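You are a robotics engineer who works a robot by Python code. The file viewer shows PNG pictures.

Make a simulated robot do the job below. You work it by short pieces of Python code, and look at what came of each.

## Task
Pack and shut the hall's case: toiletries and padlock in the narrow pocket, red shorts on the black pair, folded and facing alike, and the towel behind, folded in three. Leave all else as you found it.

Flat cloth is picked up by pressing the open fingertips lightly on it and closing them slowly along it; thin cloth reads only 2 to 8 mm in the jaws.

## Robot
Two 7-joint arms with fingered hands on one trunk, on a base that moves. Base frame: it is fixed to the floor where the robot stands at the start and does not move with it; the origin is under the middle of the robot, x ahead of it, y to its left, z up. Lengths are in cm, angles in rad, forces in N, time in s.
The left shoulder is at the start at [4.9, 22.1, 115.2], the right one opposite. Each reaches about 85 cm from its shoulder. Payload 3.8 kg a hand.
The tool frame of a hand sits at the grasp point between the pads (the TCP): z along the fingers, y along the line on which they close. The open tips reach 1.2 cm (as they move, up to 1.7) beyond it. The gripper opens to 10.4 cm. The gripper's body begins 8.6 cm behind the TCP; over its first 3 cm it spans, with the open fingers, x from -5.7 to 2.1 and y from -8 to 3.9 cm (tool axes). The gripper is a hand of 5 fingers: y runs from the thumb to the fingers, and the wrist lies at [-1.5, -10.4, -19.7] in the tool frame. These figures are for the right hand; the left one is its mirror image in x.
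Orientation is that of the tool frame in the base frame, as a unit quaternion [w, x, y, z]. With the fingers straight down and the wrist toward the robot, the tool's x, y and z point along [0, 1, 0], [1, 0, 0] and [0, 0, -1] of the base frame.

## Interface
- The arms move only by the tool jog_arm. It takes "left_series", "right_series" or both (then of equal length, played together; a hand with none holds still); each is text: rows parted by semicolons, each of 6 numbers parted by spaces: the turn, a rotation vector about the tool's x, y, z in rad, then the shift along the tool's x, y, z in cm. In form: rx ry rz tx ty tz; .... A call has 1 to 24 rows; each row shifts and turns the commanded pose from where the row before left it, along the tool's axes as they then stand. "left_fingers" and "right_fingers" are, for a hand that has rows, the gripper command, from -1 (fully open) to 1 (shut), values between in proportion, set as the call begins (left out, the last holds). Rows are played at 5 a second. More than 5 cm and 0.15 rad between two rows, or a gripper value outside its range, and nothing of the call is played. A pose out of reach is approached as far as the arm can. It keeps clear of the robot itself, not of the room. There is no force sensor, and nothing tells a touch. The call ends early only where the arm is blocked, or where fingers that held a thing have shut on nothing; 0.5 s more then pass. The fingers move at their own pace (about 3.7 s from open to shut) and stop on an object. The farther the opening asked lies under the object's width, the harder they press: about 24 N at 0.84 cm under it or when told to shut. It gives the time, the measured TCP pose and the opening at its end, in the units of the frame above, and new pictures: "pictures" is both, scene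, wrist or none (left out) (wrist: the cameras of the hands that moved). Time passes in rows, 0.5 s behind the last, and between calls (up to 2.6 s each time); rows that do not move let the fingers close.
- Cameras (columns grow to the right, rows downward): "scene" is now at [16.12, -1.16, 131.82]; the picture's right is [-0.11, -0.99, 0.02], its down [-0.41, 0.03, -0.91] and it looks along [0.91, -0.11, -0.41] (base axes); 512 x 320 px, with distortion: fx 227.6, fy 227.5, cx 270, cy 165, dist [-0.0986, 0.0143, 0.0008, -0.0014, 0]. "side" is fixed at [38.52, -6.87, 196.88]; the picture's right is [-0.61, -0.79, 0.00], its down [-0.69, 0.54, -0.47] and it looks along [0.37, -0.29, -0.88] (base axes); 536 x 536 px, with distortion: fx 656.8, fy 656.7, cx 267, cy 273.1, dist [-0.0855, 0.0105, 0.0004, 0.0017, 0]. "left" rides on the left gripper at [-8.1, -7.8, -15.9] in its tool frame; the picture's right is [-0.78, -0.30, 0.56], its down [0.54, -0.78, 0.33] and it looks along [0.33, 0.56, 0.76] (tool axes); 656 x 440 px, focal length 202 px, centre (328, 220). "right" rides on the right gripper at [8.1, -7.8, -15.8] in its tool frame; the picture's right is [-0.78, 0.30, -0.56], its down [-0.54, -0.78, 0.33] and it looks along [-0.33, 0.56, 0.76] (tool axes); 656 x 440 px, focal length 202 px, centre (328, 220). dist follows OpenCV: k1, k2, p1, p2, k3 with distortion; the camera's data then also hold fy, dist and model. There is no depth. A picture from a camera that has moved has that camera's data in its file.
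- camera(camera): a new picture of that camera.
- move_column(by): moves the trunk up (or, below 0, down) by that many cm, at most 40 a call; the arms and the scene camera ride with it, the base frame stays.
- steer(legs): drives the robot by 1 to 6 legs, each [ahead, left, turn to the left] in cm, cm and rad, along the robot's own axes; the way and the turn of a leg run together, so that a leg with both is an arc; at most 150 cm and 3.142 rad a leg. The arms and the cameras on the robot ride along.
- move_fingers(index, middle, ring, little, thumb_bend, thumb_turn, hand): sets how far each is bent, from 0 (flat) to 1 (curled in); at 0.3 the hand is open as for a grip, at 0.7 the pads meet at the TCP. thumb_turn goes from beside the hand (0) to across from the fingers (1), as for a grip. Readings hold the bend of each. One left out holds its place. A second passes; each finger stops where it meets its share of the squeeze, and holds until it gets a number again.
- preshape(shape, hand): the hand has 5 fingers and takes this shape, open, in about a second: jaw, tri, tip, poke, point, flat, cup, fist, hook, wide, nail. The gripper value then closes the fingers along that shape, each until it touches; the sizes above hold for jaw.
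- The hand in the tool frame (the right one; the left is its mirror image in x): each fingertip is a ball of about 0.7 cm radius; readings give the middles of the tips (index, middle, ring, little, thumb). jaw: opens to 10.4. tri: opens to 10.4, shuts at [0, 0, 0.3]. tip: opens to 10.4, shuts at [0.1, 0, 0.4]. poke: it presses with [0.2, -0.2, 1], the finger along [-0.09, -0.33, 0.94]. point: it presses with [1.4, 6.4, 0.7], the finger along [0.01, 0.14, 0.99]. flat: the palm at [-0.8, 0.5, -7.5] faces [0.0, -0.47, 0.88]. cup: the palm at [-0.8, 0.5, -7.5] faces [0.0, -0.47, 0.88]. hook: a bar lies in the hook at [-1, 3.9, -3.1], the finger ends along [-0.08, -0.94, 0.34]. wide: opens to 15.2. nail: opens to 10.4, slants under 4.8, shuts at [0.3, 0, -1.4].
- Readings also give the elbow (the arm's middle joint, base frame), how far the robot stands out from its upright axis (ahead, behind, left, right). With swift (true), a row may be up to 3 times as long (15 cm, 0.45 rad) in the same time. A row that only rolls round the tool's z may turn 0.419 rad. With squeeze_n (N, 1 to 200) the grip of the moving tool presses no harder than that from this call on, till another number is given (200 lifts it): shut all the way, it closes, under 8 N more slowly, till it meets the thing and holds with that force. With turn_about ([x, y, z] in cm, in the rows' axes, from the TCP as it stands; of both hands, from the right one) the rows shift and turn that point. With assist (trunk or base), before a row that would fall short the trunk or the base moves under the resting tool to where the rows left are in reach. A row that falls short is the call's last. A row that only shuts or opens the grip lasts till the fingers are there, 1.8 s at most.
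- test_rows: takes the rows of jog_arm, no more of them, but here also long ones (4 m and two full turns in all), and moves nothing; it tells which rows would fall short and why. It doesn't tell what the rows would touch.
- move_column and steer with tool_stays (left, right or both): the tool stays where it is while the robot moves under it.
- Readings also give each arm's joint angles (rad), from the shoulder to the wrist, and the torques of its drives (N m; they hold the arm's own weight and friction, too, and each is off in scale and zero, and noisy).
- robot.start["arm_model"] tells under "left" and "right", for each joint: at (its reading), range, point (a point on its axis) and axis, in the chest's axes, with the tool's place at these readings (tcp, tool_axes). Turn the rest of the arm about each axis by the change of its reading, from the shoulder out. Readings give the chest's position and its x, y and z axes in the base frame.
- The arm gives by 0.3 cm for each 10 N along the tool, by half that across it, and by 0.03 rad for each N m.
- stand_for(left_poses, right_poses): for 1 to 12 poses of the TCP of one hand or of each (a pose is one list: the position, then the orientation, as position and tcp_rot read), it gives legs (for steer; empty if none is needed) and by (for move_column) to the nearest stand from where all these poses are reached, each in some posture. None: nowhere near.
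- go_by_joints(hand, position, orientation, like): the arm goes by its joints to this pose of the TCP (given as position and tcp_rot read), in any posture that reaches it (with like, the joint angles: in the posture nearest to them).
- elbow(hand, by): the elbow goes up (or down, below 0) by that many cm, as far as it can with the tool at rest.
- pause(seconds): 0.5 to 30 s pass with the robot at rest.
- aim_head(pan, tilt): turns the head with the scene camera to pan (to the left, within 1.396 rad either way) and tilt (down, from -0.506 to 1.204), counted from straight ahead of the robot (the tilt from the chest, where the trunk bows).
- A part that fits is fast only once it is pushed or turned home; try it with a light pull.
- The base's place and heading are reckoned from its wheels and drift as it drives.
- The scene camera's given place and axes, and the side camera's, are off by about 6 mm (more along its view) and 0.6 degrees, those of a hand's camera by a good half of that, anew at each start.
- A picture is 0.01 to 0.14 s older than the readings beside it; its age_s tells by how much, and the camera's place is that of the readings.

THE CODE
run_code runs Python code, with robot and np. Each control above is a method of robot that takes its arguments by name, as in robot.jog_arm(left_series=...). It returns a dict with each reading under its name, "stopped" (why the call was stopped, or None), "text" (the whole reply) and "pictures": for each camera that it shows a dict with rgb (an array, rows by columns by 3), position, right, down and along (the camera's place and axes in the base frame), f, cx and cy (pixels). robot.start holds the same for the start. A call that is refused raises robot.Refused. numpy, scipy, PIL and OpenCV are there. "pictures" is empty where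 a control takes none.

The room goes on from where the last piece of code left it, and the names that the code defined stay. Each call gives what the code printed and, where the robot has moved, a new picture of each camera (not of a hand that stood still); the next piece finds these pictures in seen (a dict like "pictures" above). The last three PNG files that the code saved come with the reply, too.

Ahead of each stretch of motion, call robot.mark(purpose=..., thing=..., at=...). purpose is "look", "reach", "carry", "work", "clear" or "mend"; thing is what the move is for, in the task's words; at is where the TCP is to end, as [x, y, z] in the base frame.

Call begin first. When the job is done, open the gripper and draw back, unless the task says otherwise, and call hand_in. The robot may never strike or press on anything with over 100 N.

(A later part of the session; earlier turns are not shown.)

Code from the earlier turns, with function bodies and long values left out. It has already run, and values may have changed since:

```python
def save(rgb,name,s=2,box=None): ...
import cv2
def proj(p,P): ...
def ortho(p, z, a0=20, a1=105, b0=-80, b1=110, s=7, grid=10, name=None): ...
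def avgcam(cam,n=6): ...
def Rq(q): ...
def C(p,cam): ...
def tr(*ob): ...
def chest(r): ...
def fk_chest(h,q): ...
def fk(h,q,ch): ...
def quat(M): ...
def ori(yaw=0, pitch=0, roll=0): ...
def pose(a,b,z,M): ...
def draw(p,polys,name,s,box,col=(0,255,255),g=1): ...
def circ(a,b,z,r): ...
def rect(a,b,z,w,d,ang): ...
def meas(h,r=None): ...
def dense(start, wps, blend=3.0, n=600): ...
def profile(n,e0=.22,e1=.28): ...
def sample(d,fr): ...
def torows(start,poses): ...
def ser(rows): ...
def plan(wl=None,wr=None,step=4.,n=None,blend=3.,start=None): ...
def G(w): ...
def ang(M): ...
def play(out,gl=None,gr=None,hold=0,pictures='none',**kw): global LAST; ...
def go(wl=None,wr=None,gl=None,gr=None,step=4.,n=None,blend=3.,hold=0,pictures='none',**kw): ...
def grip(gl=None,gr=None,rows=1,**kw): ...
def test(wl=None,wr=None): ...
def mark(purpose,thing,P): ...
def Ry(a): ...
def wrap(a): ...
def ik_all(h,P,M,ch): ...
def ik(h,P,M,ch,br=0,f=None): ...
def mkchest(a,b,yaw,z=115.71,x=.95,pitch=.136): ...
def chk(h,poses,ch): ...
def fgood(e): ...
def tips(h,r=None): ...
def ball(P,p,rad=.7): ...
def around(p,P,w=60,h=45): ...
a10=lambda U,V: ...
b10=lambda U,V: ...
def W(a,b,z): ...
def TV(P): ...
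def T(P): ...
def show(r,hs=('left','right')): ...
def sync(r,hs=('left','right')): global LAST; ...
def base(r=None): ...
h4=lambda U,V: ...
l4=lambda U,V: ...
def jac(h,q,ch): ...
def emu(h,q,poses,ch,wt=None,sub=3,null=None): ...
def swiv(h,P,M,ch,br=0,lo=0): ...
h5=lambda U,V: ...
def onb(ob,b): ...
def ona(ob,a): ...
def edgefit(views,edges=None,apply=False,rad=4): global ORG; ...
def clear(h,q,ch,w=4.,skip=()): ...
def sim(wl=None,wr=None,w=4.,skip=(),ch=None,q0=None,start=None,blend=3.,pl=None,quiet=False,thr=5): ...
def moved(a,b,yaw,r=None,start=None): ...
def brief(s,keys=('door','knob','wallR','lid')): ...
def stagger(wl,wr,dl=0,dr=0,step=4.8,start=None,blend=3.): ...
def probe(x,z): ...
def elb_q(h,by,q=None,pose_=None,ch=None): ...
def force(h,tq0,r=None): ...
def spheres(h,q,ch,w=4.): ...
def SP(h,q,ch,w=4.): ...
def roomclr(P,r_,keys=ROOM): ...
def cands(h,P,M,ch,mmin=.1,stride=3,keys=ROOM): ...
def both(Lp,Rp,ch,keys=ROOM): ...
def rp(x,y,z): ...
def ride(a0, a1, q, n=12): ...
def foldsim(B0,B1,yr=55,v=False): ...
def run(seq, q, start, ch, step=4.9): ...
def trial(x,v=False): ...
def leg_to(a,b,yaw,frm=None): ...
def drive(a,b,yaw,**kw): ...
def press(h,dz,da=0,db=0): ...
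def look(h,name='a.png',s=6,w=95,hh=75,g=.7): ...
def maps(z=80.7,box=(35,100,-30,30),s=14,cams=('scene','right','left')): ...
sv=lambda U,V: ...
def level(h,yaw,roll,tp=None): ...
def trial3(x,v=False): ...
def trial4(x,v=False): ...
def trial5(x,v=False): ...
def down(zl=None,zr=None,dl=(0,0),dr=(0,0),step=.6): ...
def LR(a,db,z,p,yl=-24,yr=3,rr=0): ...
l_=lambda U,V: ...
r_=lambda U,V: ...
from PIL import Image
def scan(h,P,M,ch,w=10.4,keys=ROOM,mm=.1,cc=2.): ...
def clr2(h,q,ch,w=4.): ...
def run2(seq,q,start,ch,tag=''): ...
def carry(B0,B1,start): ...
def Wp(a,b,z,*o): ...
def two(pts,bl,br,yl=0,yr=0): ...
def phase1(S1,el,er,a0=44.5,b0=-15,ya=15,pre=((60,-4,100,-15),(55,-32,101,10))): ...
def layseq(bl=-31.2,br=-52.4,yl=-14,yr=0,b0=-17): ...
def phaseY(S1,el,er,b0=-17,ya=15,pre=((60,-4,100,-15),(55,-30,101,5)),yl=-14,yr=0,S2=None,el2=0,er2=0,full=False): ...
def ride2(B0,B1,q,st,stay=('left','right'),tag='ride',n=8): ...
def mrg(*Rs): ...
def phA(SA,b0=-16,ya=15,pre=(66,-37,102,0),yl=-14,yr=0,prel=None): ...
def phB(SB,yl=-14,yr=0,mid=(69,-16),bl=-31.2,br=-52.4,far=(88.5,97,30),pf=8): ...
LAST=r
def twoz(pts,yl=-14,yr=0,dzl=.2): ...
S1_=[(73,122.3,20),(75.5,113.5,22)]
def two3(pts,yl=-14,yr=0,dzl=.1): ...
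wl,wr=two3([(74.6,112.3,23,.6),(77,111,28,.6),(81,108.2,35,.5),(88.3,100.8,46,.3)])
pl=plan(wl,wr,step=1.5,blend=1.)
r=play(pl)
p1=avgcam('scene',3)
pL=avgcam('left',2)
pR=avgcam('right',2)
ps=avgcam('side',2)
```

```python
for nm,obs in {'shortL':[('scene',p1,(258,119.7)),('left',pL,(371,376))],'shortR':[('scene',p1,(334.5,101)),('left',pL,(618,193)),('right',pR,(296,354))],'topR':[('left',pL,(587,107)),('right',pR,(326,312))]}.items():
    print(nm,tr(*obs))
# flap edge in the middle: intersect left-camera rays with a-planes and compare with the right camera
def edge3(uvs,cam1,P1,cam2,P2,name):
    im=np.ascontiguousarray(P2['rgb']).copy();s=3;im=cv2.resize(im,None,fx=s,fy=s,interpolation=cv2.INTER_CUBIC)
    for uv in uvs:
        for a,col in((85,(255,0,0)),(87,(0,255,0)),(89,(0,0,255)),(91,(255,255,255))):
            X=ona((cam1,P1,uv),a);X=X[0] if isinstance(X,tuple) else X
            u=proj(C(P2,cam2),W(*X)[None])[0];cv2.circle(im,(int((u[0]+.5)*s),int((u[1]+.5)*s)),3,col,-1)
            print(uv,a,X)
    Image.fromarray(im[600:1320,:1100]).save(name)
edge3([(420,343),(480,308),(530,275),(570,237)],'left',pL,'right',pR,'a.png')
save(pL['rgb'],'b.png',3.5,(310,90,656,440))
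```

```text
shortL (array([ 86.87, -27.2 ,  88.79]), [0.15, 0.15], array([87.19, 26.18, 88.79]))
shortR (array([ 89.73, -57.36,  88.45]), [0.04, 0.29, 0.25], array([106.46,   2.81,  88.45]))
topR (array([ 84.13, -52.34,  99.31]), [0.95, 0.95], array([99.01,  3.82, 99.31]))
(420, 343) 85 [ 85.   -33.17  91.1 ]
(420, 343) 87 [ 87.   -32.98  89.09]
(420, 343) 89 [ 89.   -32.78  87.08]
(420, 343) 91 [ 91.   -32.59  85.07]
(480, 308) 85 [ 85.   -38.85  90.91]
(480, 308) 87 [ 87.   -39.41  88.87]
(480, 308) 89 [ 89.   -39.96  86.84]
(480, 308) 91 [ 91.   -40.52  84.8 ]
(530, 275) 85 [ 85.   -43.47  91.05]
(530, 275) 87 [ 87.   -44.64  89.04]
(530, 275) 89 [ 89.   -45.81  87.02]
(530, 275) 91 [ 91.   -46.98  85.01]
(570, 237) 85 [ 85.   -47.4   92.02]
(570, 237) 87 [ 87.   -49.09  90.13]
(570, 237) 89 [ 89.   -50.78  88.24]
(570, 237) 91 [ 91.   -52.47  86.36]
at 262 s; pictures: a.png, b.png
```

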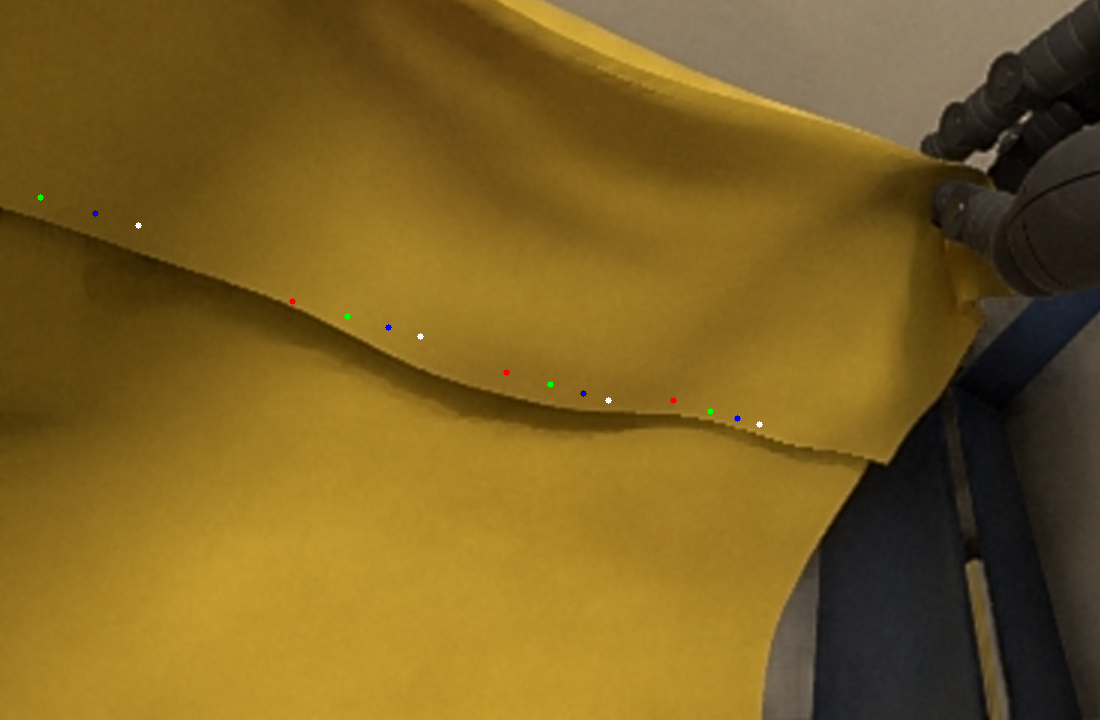

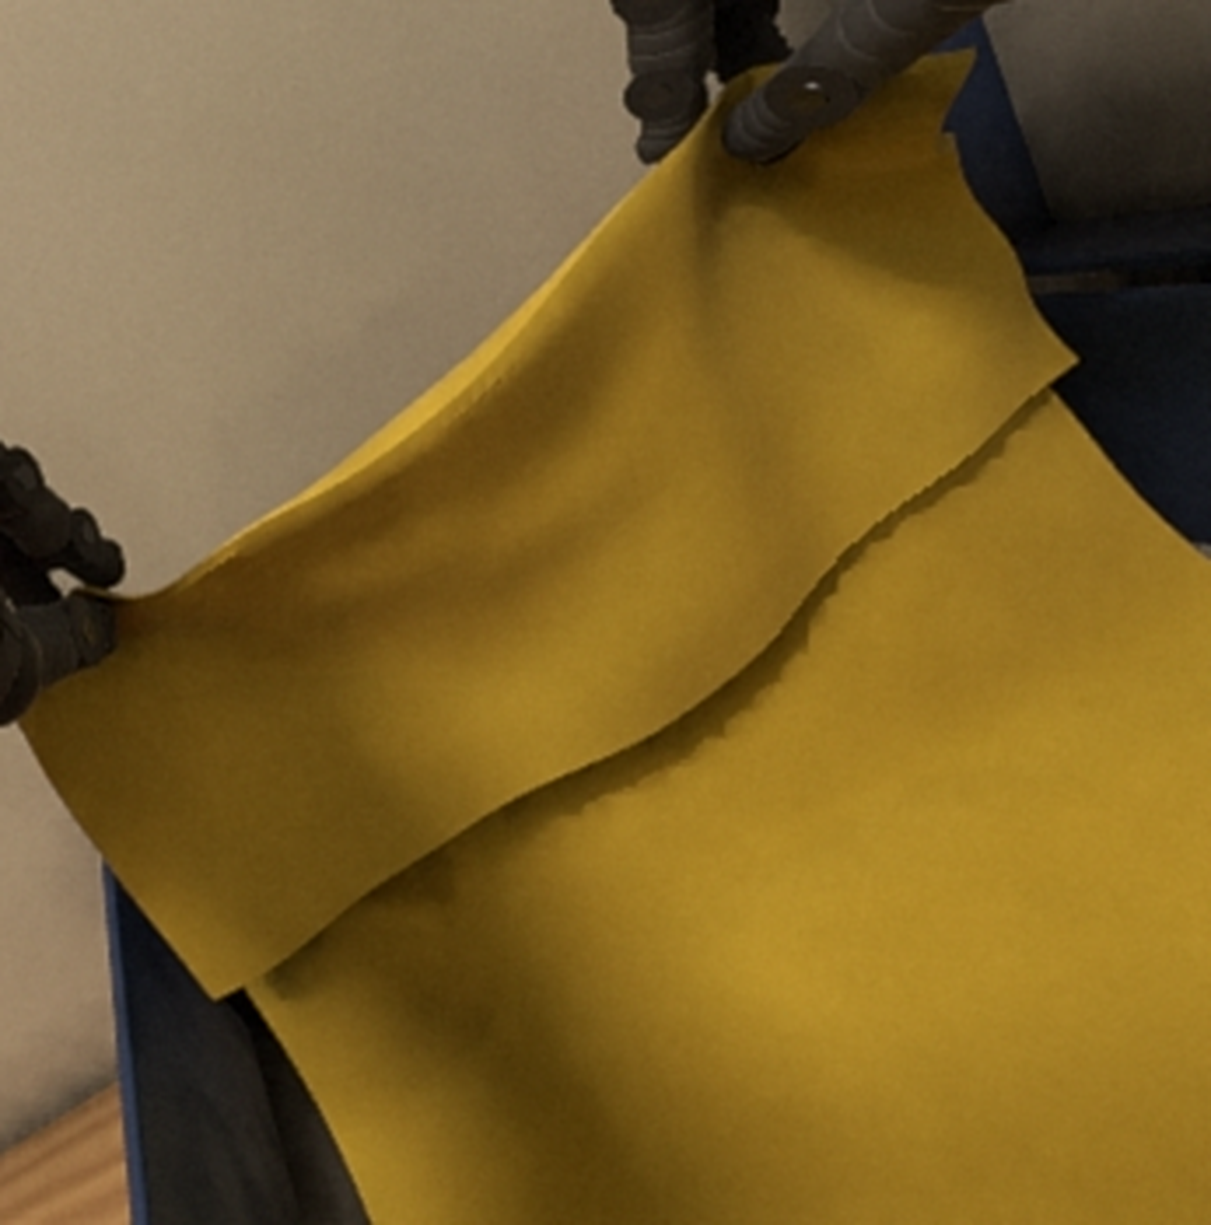

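```python
wl,wr=two3([(89.3,97.5,47,.3),(89.3,94.2,47,.3)])
pl=plan(wl,wr,step=1.3,blend=1.);print(len(pl['left']));s_=sim(pl=pl,w=0,thr=3.5);test(wl,wr)
r=play(pl)
print(r['left_fingertips'],r['right_fingertips'])
p1=avgcam('scene',3);save(p1['rgb'],'a.png',6,(230,50,400,200));pL=avgcam('left',2);pR=avgcam('right',2)
save(pL['rgb'],'b.png',3.2,(310,90,656,440));save(pR['rgb'],'c.png',3.2,(0,90,360,440))
```

```text
7
left n 7 margin 0.35 j2@6 end q [ 1.48 -0.05 -1.71  0.8  -0.14 -0.88  1.81] elbow [ 52.59   3.43 108.4 ] {}
right n 7 margin 0.42 j4@6 end q [ 1.16  0.41 -0.64  0.67  1.98 -0.24 -1.25] elbow [ 36.36 -43.93 103.  ] {'lid': (1.6, 'wr', 2)}
arm-arm (3.6, 'cam', 'cam', 0)
every row is in reach
left fingertips at the last pose, as now bent (base frame): [[91.8, 24.0, 94.2], [91.0, 25.9, 94.2], [85.5, 25.3, 98.5], [84.7, 26.3, 98.8], [90.7, 24.5, 93.2]]
right fingertips at the last pose, as now bent (base frame): [[102.7, 8.3, 94.1], [103.9, 6.2, 94.1], [100.2, 2.1, 98.3], [100.6, 0.9, 98.6], [102.6, 6.9, 93.3]]
t 264.2 stopped None
  left tcp [ 89.28 -30.63  94.32] err [-0.02  0.07  0.02] 0.002 w 0.0 elbow [ 52.46   3.61 107.99] q [ 1.46 -0.04 -1.66  0.8  -0.18 -0.88  1.78] tq [14.29 -1.22  2.04  2.11 -0.99 -0.34  0.03]
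  right tcp [ 89.28 -51.85  94.11] err [-0.02  0.05 -0.09] 0.005 w 0.0 elbow [ 36.34 -43.9  102.99] q [ 1.16  0.41 -0.64  0.67  1.95 -0.25 -1.23] tq [25.5   3.73  4.18  6.14  0.26  0.56 -0.06]
[[-0.91, 0.17, 0.38], [1.16, 0.04, 0.28], [2.55, -0.45, -6.66], [3.66, -0.47, -7.16], [0.06, -1.12, 0.41]] [[1.23, 0.23, 0.44], [-1.21, 0.08, 0.34], [-2.49, -0.54, -6.51], [-3.68, -0.49, -7.02], [0.11, -0.89, 0.35]]
at 265 s; pictures: scene, right, left, side, a.png, b.png, c.png
```

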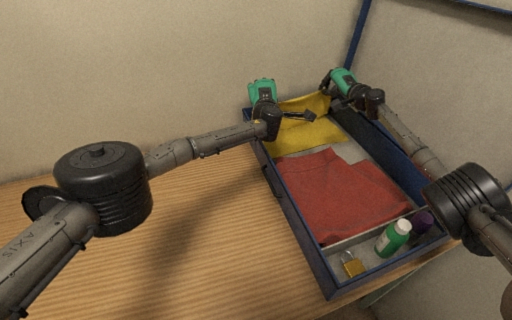

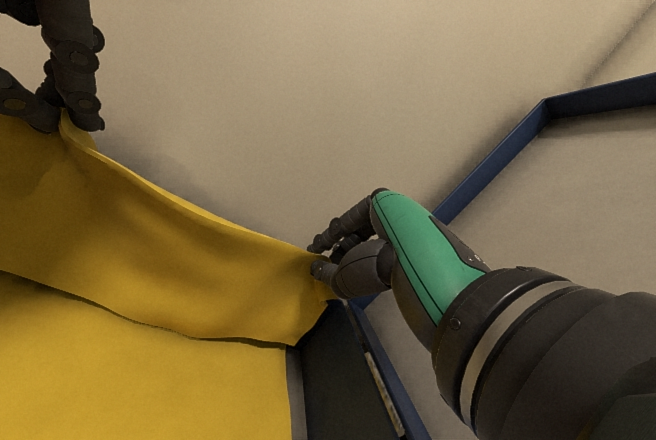

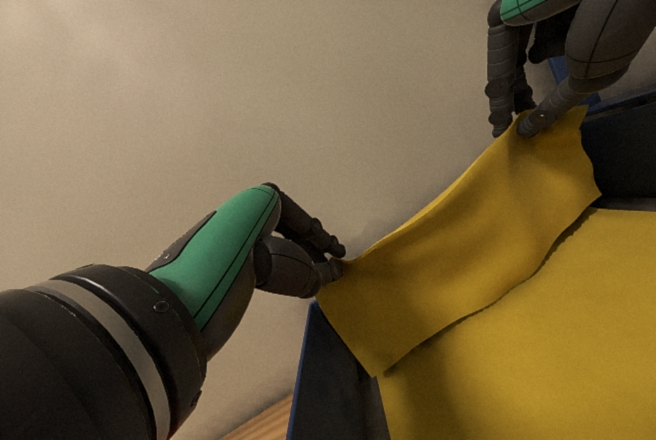

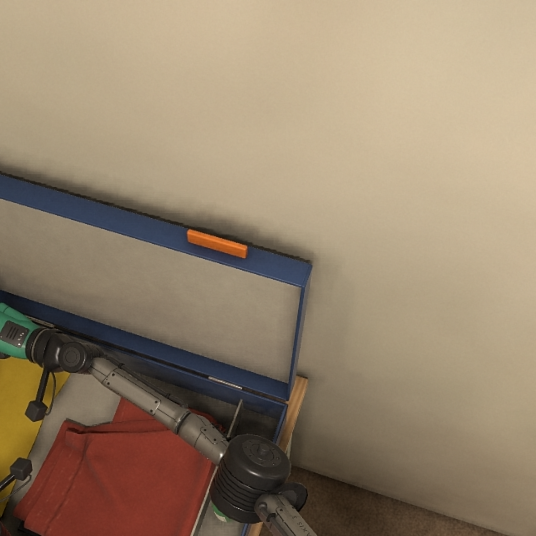

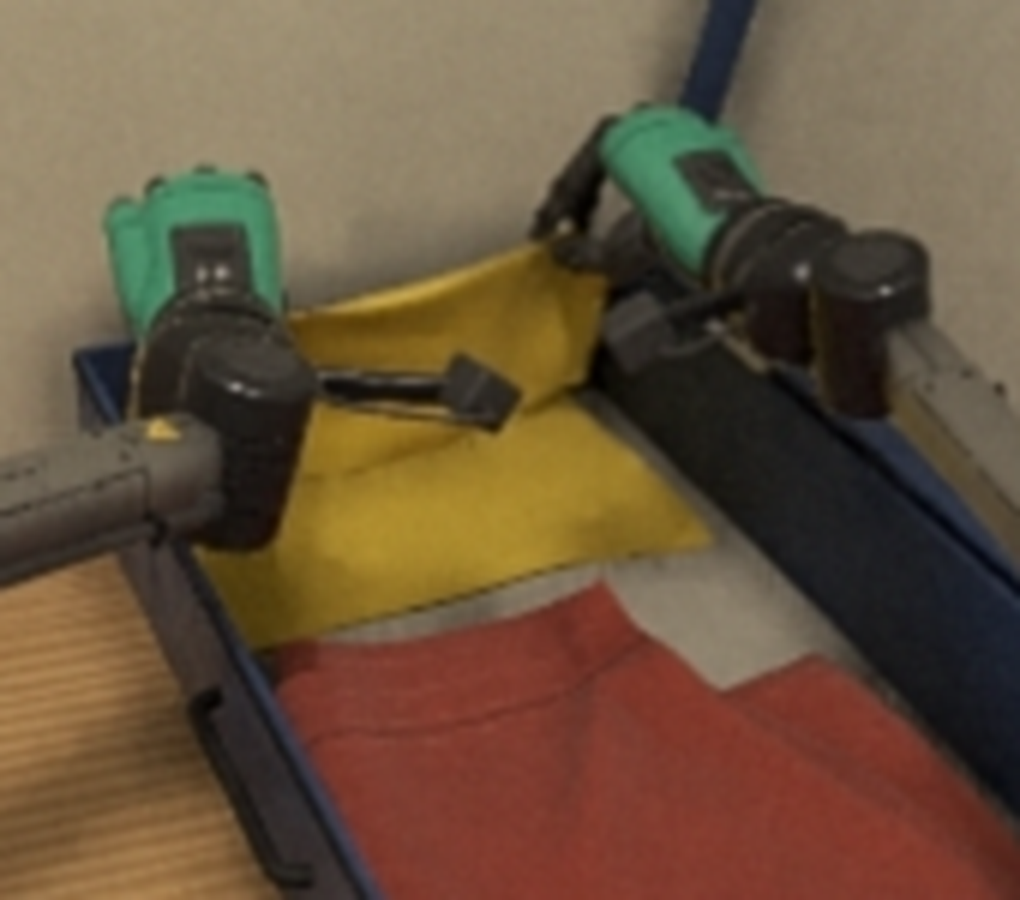

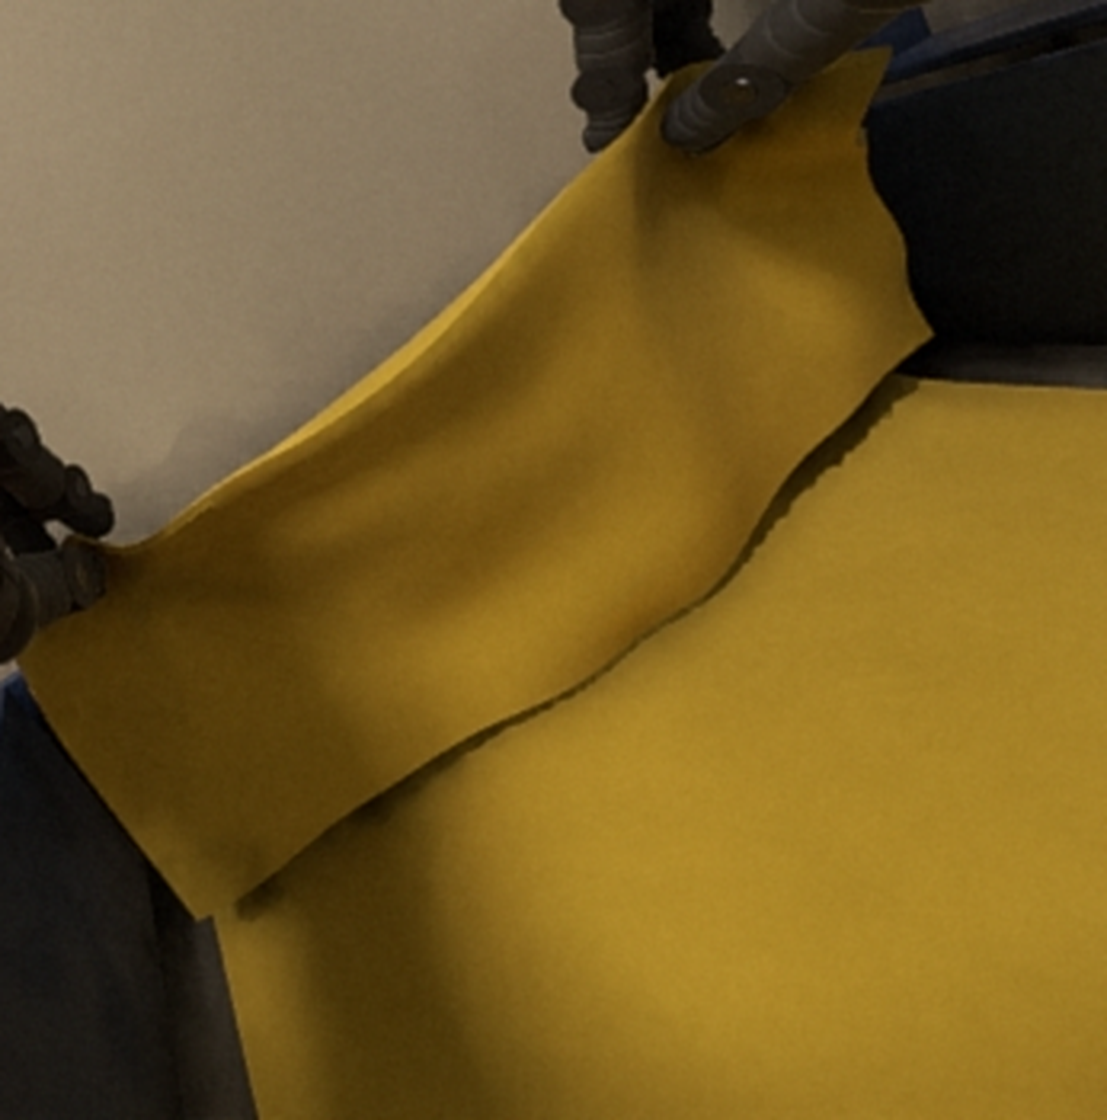

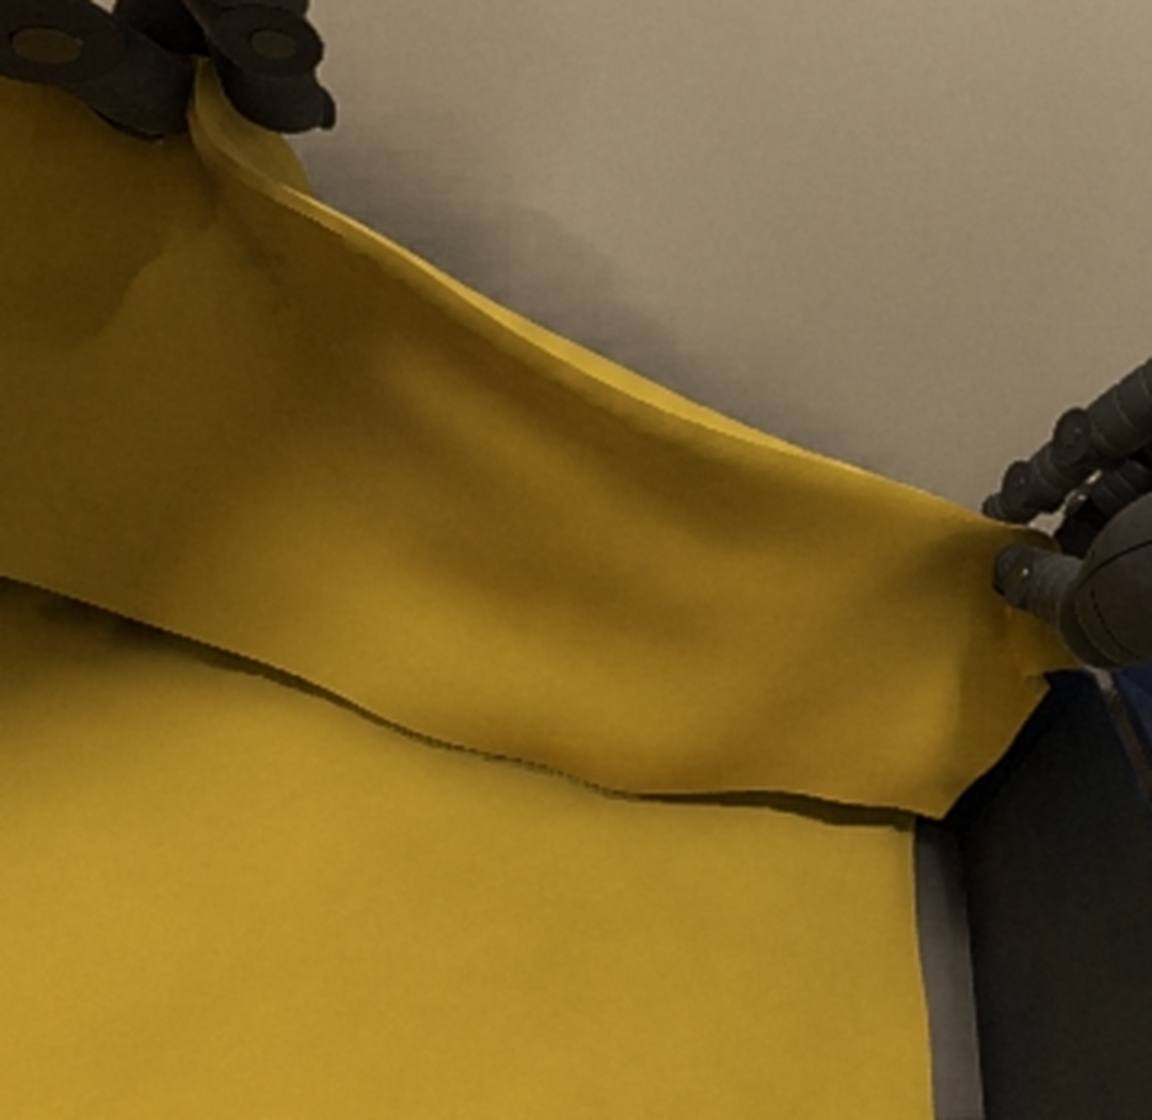

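```python
ortho(C(pL,'left'),81.4,70,100,-65,-20,s=20,grid=5,name='a.png');ortho(C(pR,'right'),81.4,70,100,-65,-20,s=20,grid=5,name='b.png')
for S in ([(86.5,93.6,45,.3),(83,91.3,38,.2),(80,87.5,27,0),(78.3,83.2,15,0)],):
    wl,wr=two3(S);pl=plan(wl,wr,step=1.5,blend=2.);s_=sim(pl=pl,w=0,thr=6)
    ch=chest(LAST);print([tuple(np.round(t[1],0)) for t in emu('right',LAST['right_joint angles'],pl['right'],ch)])
    test(wl,wr)
```

```text
left n 17 margin 0.37 j2@0 end q [ 1.37 -0.03 -1.56  0.98  0.38 -1.05  1.37] elbow [ 52.09   4.21 105.92] {'wallB': (5.1, 'tip', 0), 'table': (1.8, 'tip', 16), 'caseL': (0.7, 'curl', 14), 'caseF': (5.0, 'tip', 0), 'handle': (4.3, 'palm', 16)}
right n 17 margin 0.23 j3@16 end q [ 1.8   0.66 -2.34  1.04  2.37 -0.12 -0.35] elbow [ 34.61 -49.73 115.56] {'wallB': (5.1, 'tip', 0), 'table': (1.7, 'tip', 16), 'caseF': (4.9, 'tip', 0), 'caseR': (1.3, 'palm', 16), 'lid': (0.7, 'wr', 16), 'green': (5.1, 'el', 0)}
arm-arm (2.3, 'cam', 'cam', 16)
[(np.float64(36.0), np.float64(-45.0), np.float64(103.0)), (np.float64(35.0), np.float64(-46.0), np.float64(103.0)), (np.float64(33.0), np.float64(-47.0), np.float64(103.0)), (np.float64(32.0), np.float64(-49.0), np.float64(105.0)), (np.float64(32.0), np.float64(-51.0), np.float64(109.0)), (np.float64(32.0), np.float64(-52.0), np.float64(111.0)), (np.float64(32.0), np.float64(-52.0), np.float64(112.0)), (np.float64(32.0), np.float64(-52.0), np.float64(113.0)), (np.float64(32.0), np.float64(-52.0), np.float64(114.0)), (np.float64(32.0), np.float64(-52.0), np.float64(115.0)), (np.float64(33.0), np.float64(-51.0), np.float64(115.0)), (np.float64(33.0), np.float64(-51.0), np.float64(116.0)), (np.float64(34.0), np.float64(-51.0), np.float64(116.0)), (np.float64(34.0), np.float64(-50.0), np.float64(116.0)), (np.float64(34.0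), np.float64(-50.0), np.float64(116.0)), (np.float64(34.0), np.float64(-50.0), np.float64(116.0)), (np.float64(35.0), np.float64(-50.0), np.float64(116.0))]
every row is in reach
left fingertips at the last pose, as now bent (base frame): [[82.8, 17.5, 83.0], [81.9, 19.4, 83.0], [79.4, 19.9, 89.6], [78.7, 20.9, 90.0], [81.3, 17.9, 82.6]]
right fingertips at the last pose, as now bent (base frame): [[93.6, 1.8, 82.9], [94.9, -0.2, 82.9], [93.7, -2.6, 89.4], [94.2, -3.7, 89.8], [93.3, 0.2, 82.7]]
at 265 s; pictures: scene, side, a.png, b.png
```

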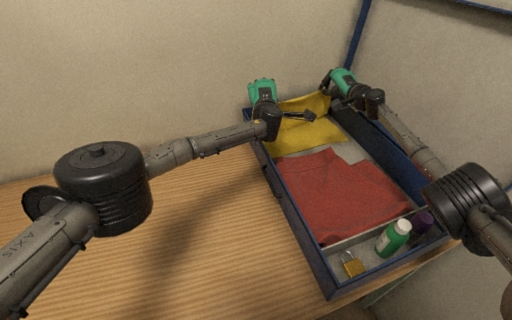

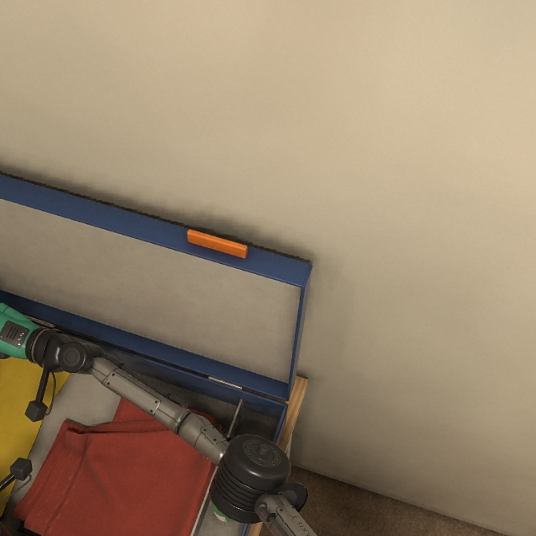

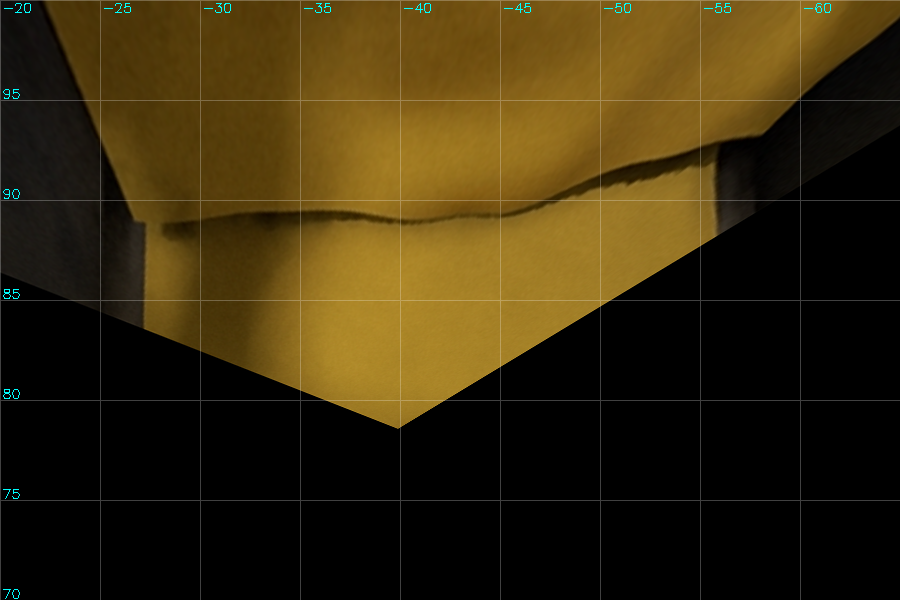

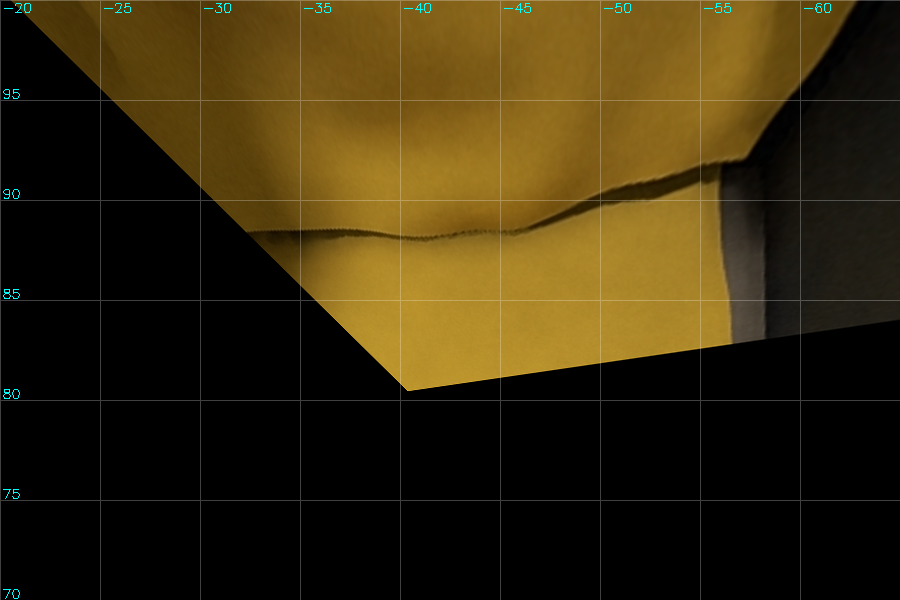

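```python
wl,wr=two3([(87,93.8,46,.25),(84.6,93.0,42,.2),(81,90.8,34,.1),(78.4,87.4,24,0),(77.3,83.6,12,-.1)])
pl=plan(wl,wr,step=1.4,blend=2.);s_=sim(pl=pl,w=0,thr=3)
mark('work','towel',wr[-1][0])
r=play(pl)
print(r['left_fingertips'],r['right_fingertips'])
p1=avgcam('scene',3);save(p1['rgb'],'a.png',6,(230,50,400,200));pL=avgcam('left',2);pR=avgcam('right',2)
save(pL['rgb'],'b.png',2.6,(220,0,656,440));save(pR['rgb'],'c.png',2.6,(0,0,440,440))
```

```text
left n 19 margin 0.37 j2@0 end q [ 1.38 -0.03 -1.54  0.99  0.45 -1.09  1.32] elbow [ 52.18   4.16 106.23] {'table': (2.3, 'tip', 18), 'caseL': (0.9, 'curl', 16)}
right n 19 margin 0.11 j3@18 end q [ 1.88  0.63 -2.45  1.07  2.5  -0.15 -0.39] elbow [ 34.85 -49.44 117.26] {'table': (2.2, 'tip', 18), 'caseR': (1.3, 'curl', 18), 'lid': (0.6, 'wr', 16)}
arm-arm (2.2, 'cam', 'cam', 18)
t 269.3 stopped None
  left tcp [ 77.27 -31.06  83.74] err [-0.03  0.04  0.04] 0.005 w 0.0 elbow [ 52.19   4.28 106.19] q [ 1.38 -0.02 -1.54  1.    0.44 -1.09  1.33] tq [13.04 -1.46  2.52  3.5  -0.81  0.04 -0.05]
  right tcp [ 77.32 -52.24  83.63] err [0.02 0.06 0.03] 0.004 w 0.0 elbow [ 34.37 -49.84 116.68] q [ 1.85  0.66 -2.38  1.06  2.31 -0.18 -0.26] tq [23.13 -1.83  5.24 -4.5   0.05  0.86 -0.12]
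[[-0.91, 0.17, 0.38], [1.16, 0.04, 0.28], [2.55, -0.45, -6.66], [3.66, -0.47, -7.16], [-0.01, -1.22, 0.36]] [[1.23, 0.23, 0.44], [-1.21, 0.08, 0.34], [-2.49, -0.54, -6.51], [-3.68, -0.49, -7.02], [0.1, -1.12, 0.29]]
at 269 s; pictures: scene, right, left, side, a.png, b.png, c.png
```

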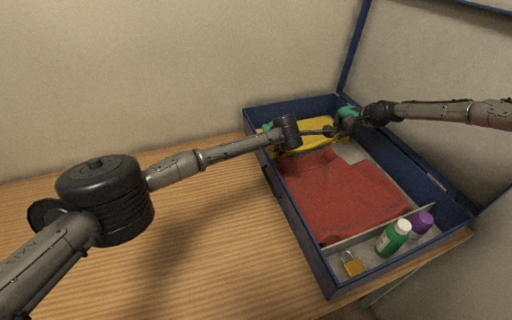

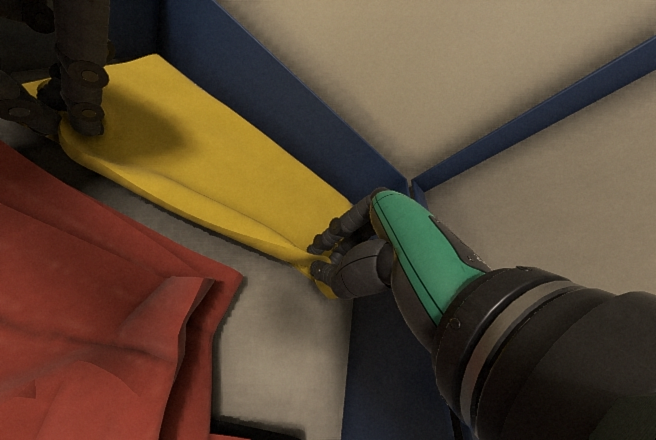

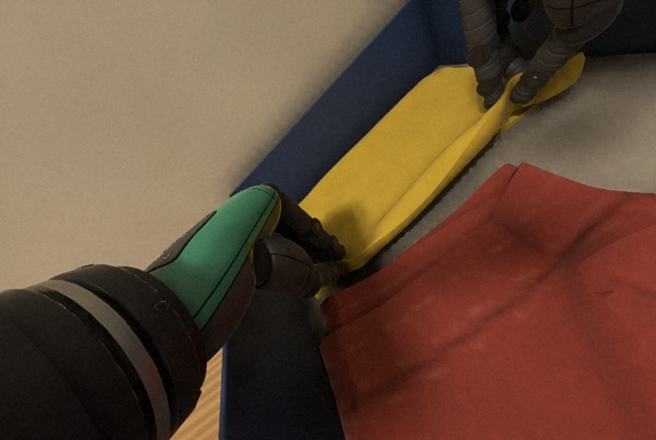

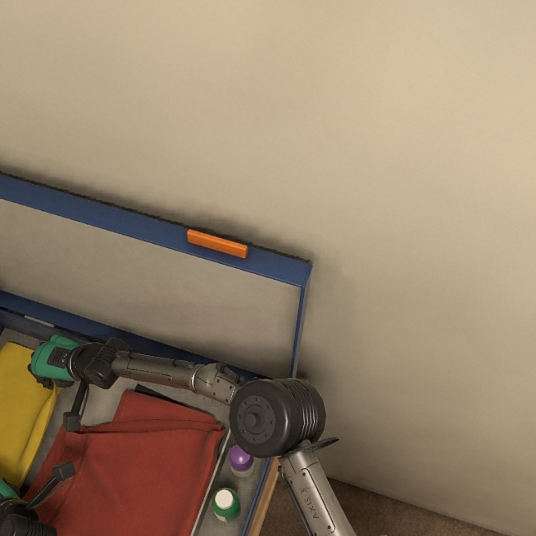

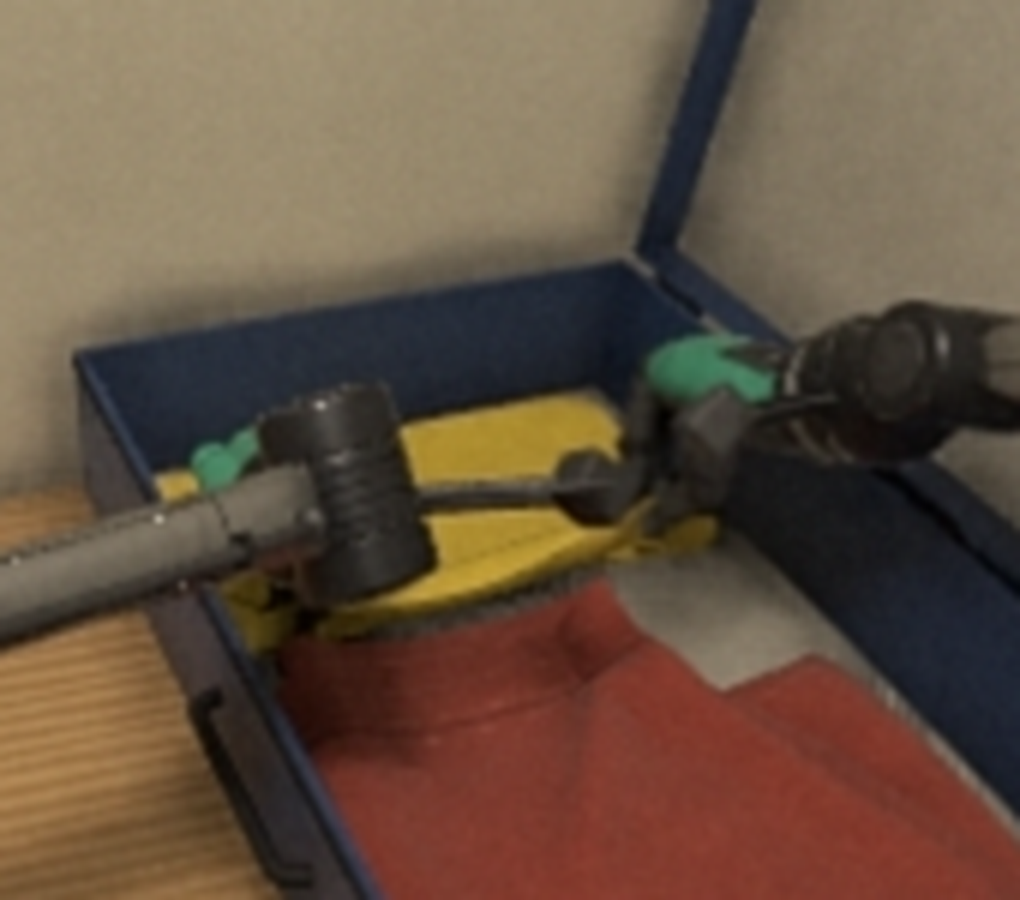

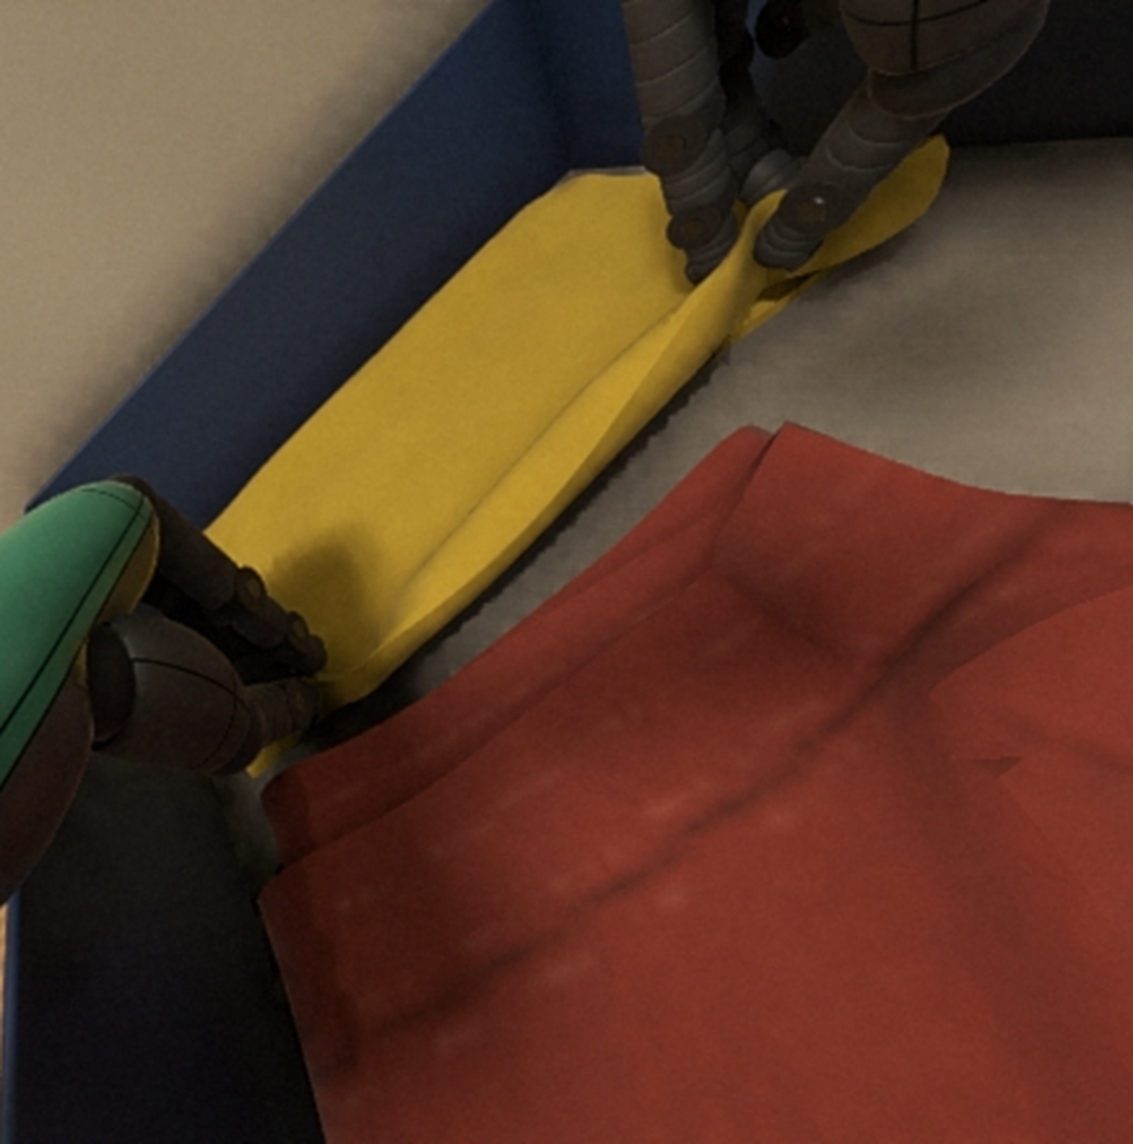

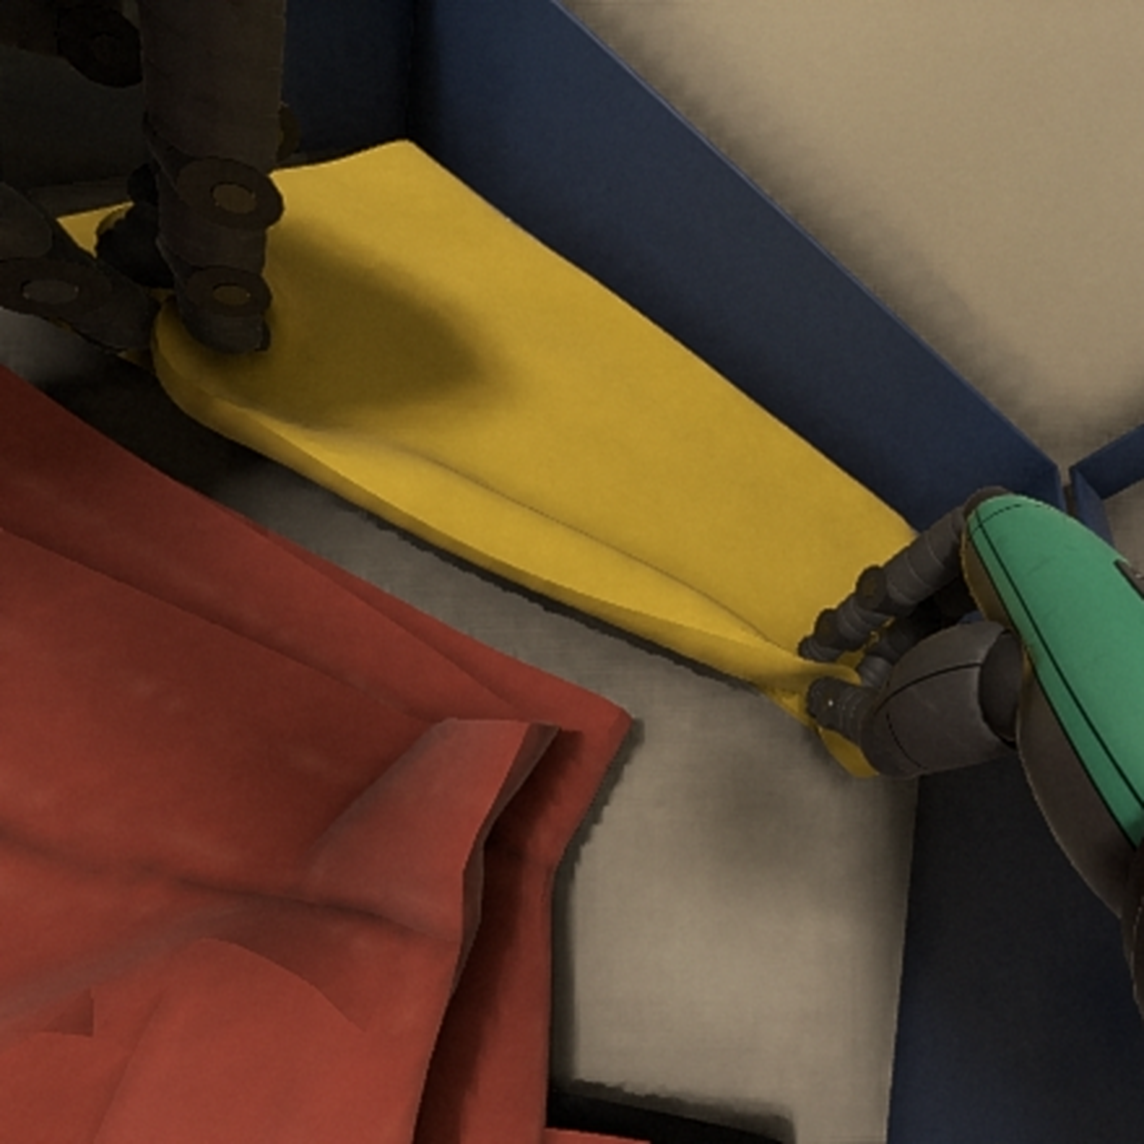

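```python
ps=avgcam('side',3)
ortho(C(pL,'left'),82.3,65,98,-62,-22,s=22,grid=5,name='a.png');ortho(C(pR,'right'),82.3,65,98,-62,-22,s=22,grid=5,name='b.png');ortho(C(ps,'side'),82.3,65,98,-62,-22,s=22,grid=5,name='c.png')
```

```text
at 269 s; pictures: a.png, b.png, c.png
```

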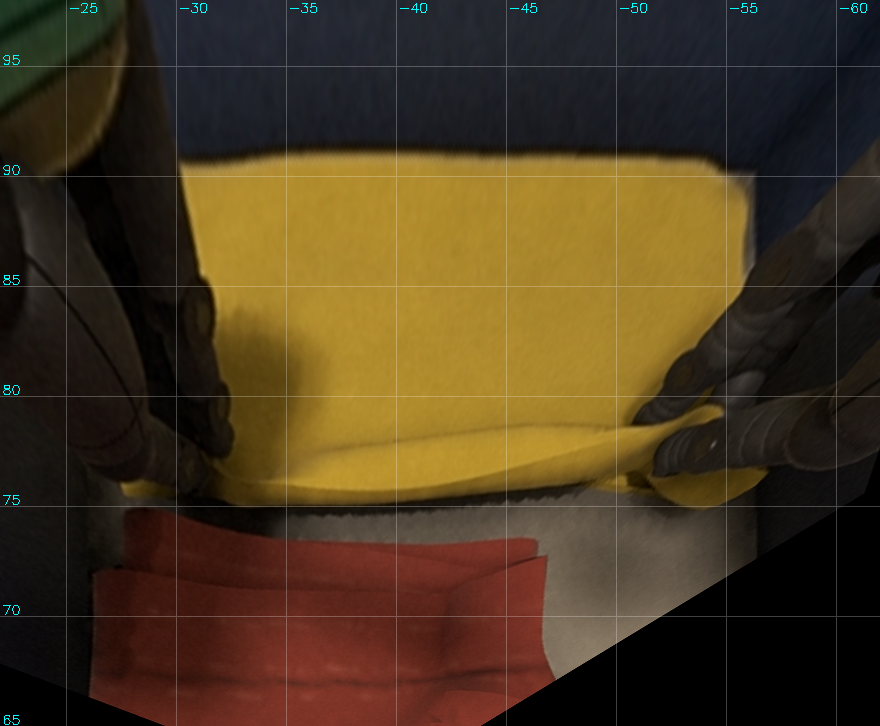

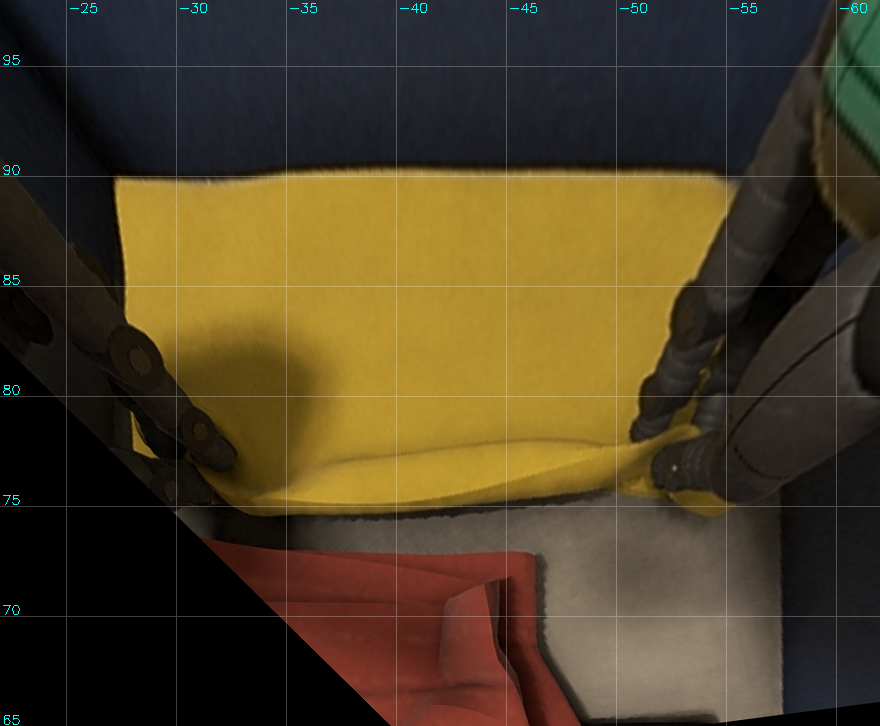

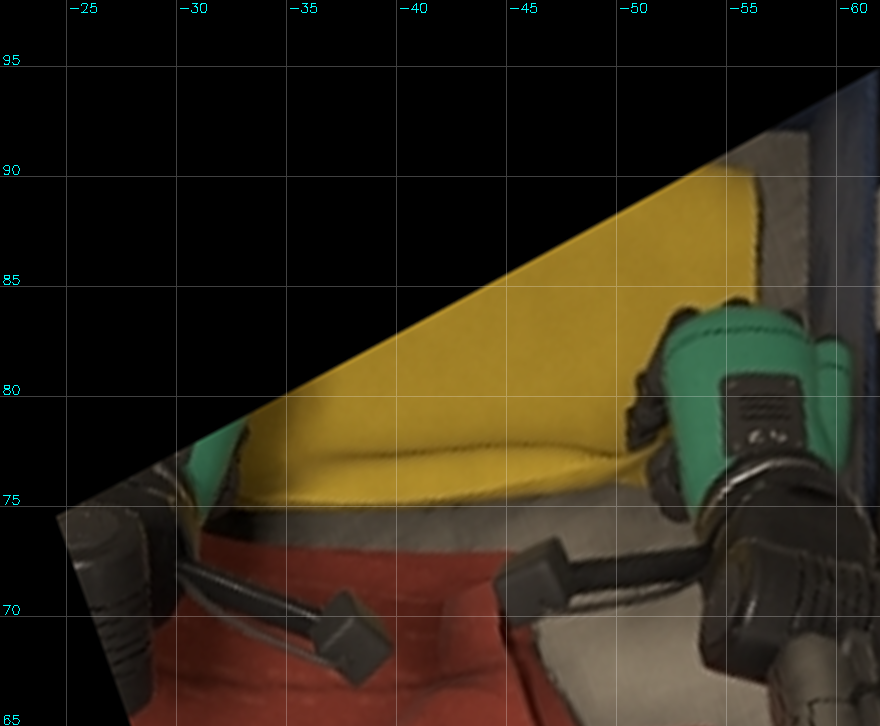

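```python
mark('clear','towel',W(75,-51,93))
wl,wr=two3([(76.6,83.6,12,-.1)])
pl=plan(wl,wr,n=6)
r=play(pl,gl=G(2.4),gr=G(2.4))
print(r['left_fingertips'],r['right_fingertips'])
wl=[Wp(76.2,-31.2,87,-14,12),Wp(74,-30.8,95,-14,14)];wr=[Wp(76.2,-52.2,87,0,12),Wp(74,-52,95,0,14)]
s_=sim(wl,wr,w=2.4,thr=3)
if min(v[0] for v in s_['info'].values())>.05:
    r=go(wl,wr,step=2.5)
p1=avgcam('scene',3);save(p1['rgb'],'a.png',6,(230,50,400,200));pL=avgcam('left',2);pR=avgcam('right',2)
save(pL['rgb'],'b.png',2.6,(220,0,656,440));save(pR['rgb'],'c.png',2.6,(0,0,440,440))
```

```text
t 271.6 stopped None
  left tcp [ 76.57 -31.1   83.68] err [-0.03 -0.   -0.02] 0.004 w 2.52 elbow [ 52.25   4.58 106.1 ] q [ 1.38 -0.01 -1.54  1.03  0.43 -1.11  1.34] tq [13.49 -1.81  3.17  3.38 -0.89  0.14 -0.02]
  right tcp [ 76.52 -52.2   83.59] err [-0.08  0.1  -0.01] 0.007 w 2.5 elbow [ 33.38 -50.74 116.41] q [ 1.83  0.71 -2.32  1.11  2.08 -0.19 -0.08] tq [22.93 -0.93  6.1  -3.89  0.14  0.97 -0.13]
[[-0.86, 1.94, 0.33], [0.94, 1.92, 0.39], [2.51, -0.7, -5.49], [3.65, -0.78, -6.25], [-0.04, -1.97, 0.29]] [[0.82, 1.84, 0.34], [-0.95, 1.95, 0.4], [-2.56, -0.75, -5.52], [-3.64, -0.8, -6.2], [-0.04, -2.05, 0.3]]
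left n 6 margin 0.40 j2@0 end q [ 1.52  0.07 -1.45  1.31  0.52 -1.35  1.32] elbow [ 54.19   6.67 110.43] {'caseL': (1.2, 'curl', 0)}
right n 6 margin -0.01 j3@5 end q [ 2.27  0.79 -2.57  1.41  1.98 -0.22  0.13] elbow [ 28.95 -51.94 124.77] {'caseR': (1.4, 'curl', 0), 'lid': (0.5, 'wr', 0)}
arm-arm (2.0, 'cam', 'cam', 1)
at 272 s; pictures: scene, right, left, side, a.png, b.png, c.png
```

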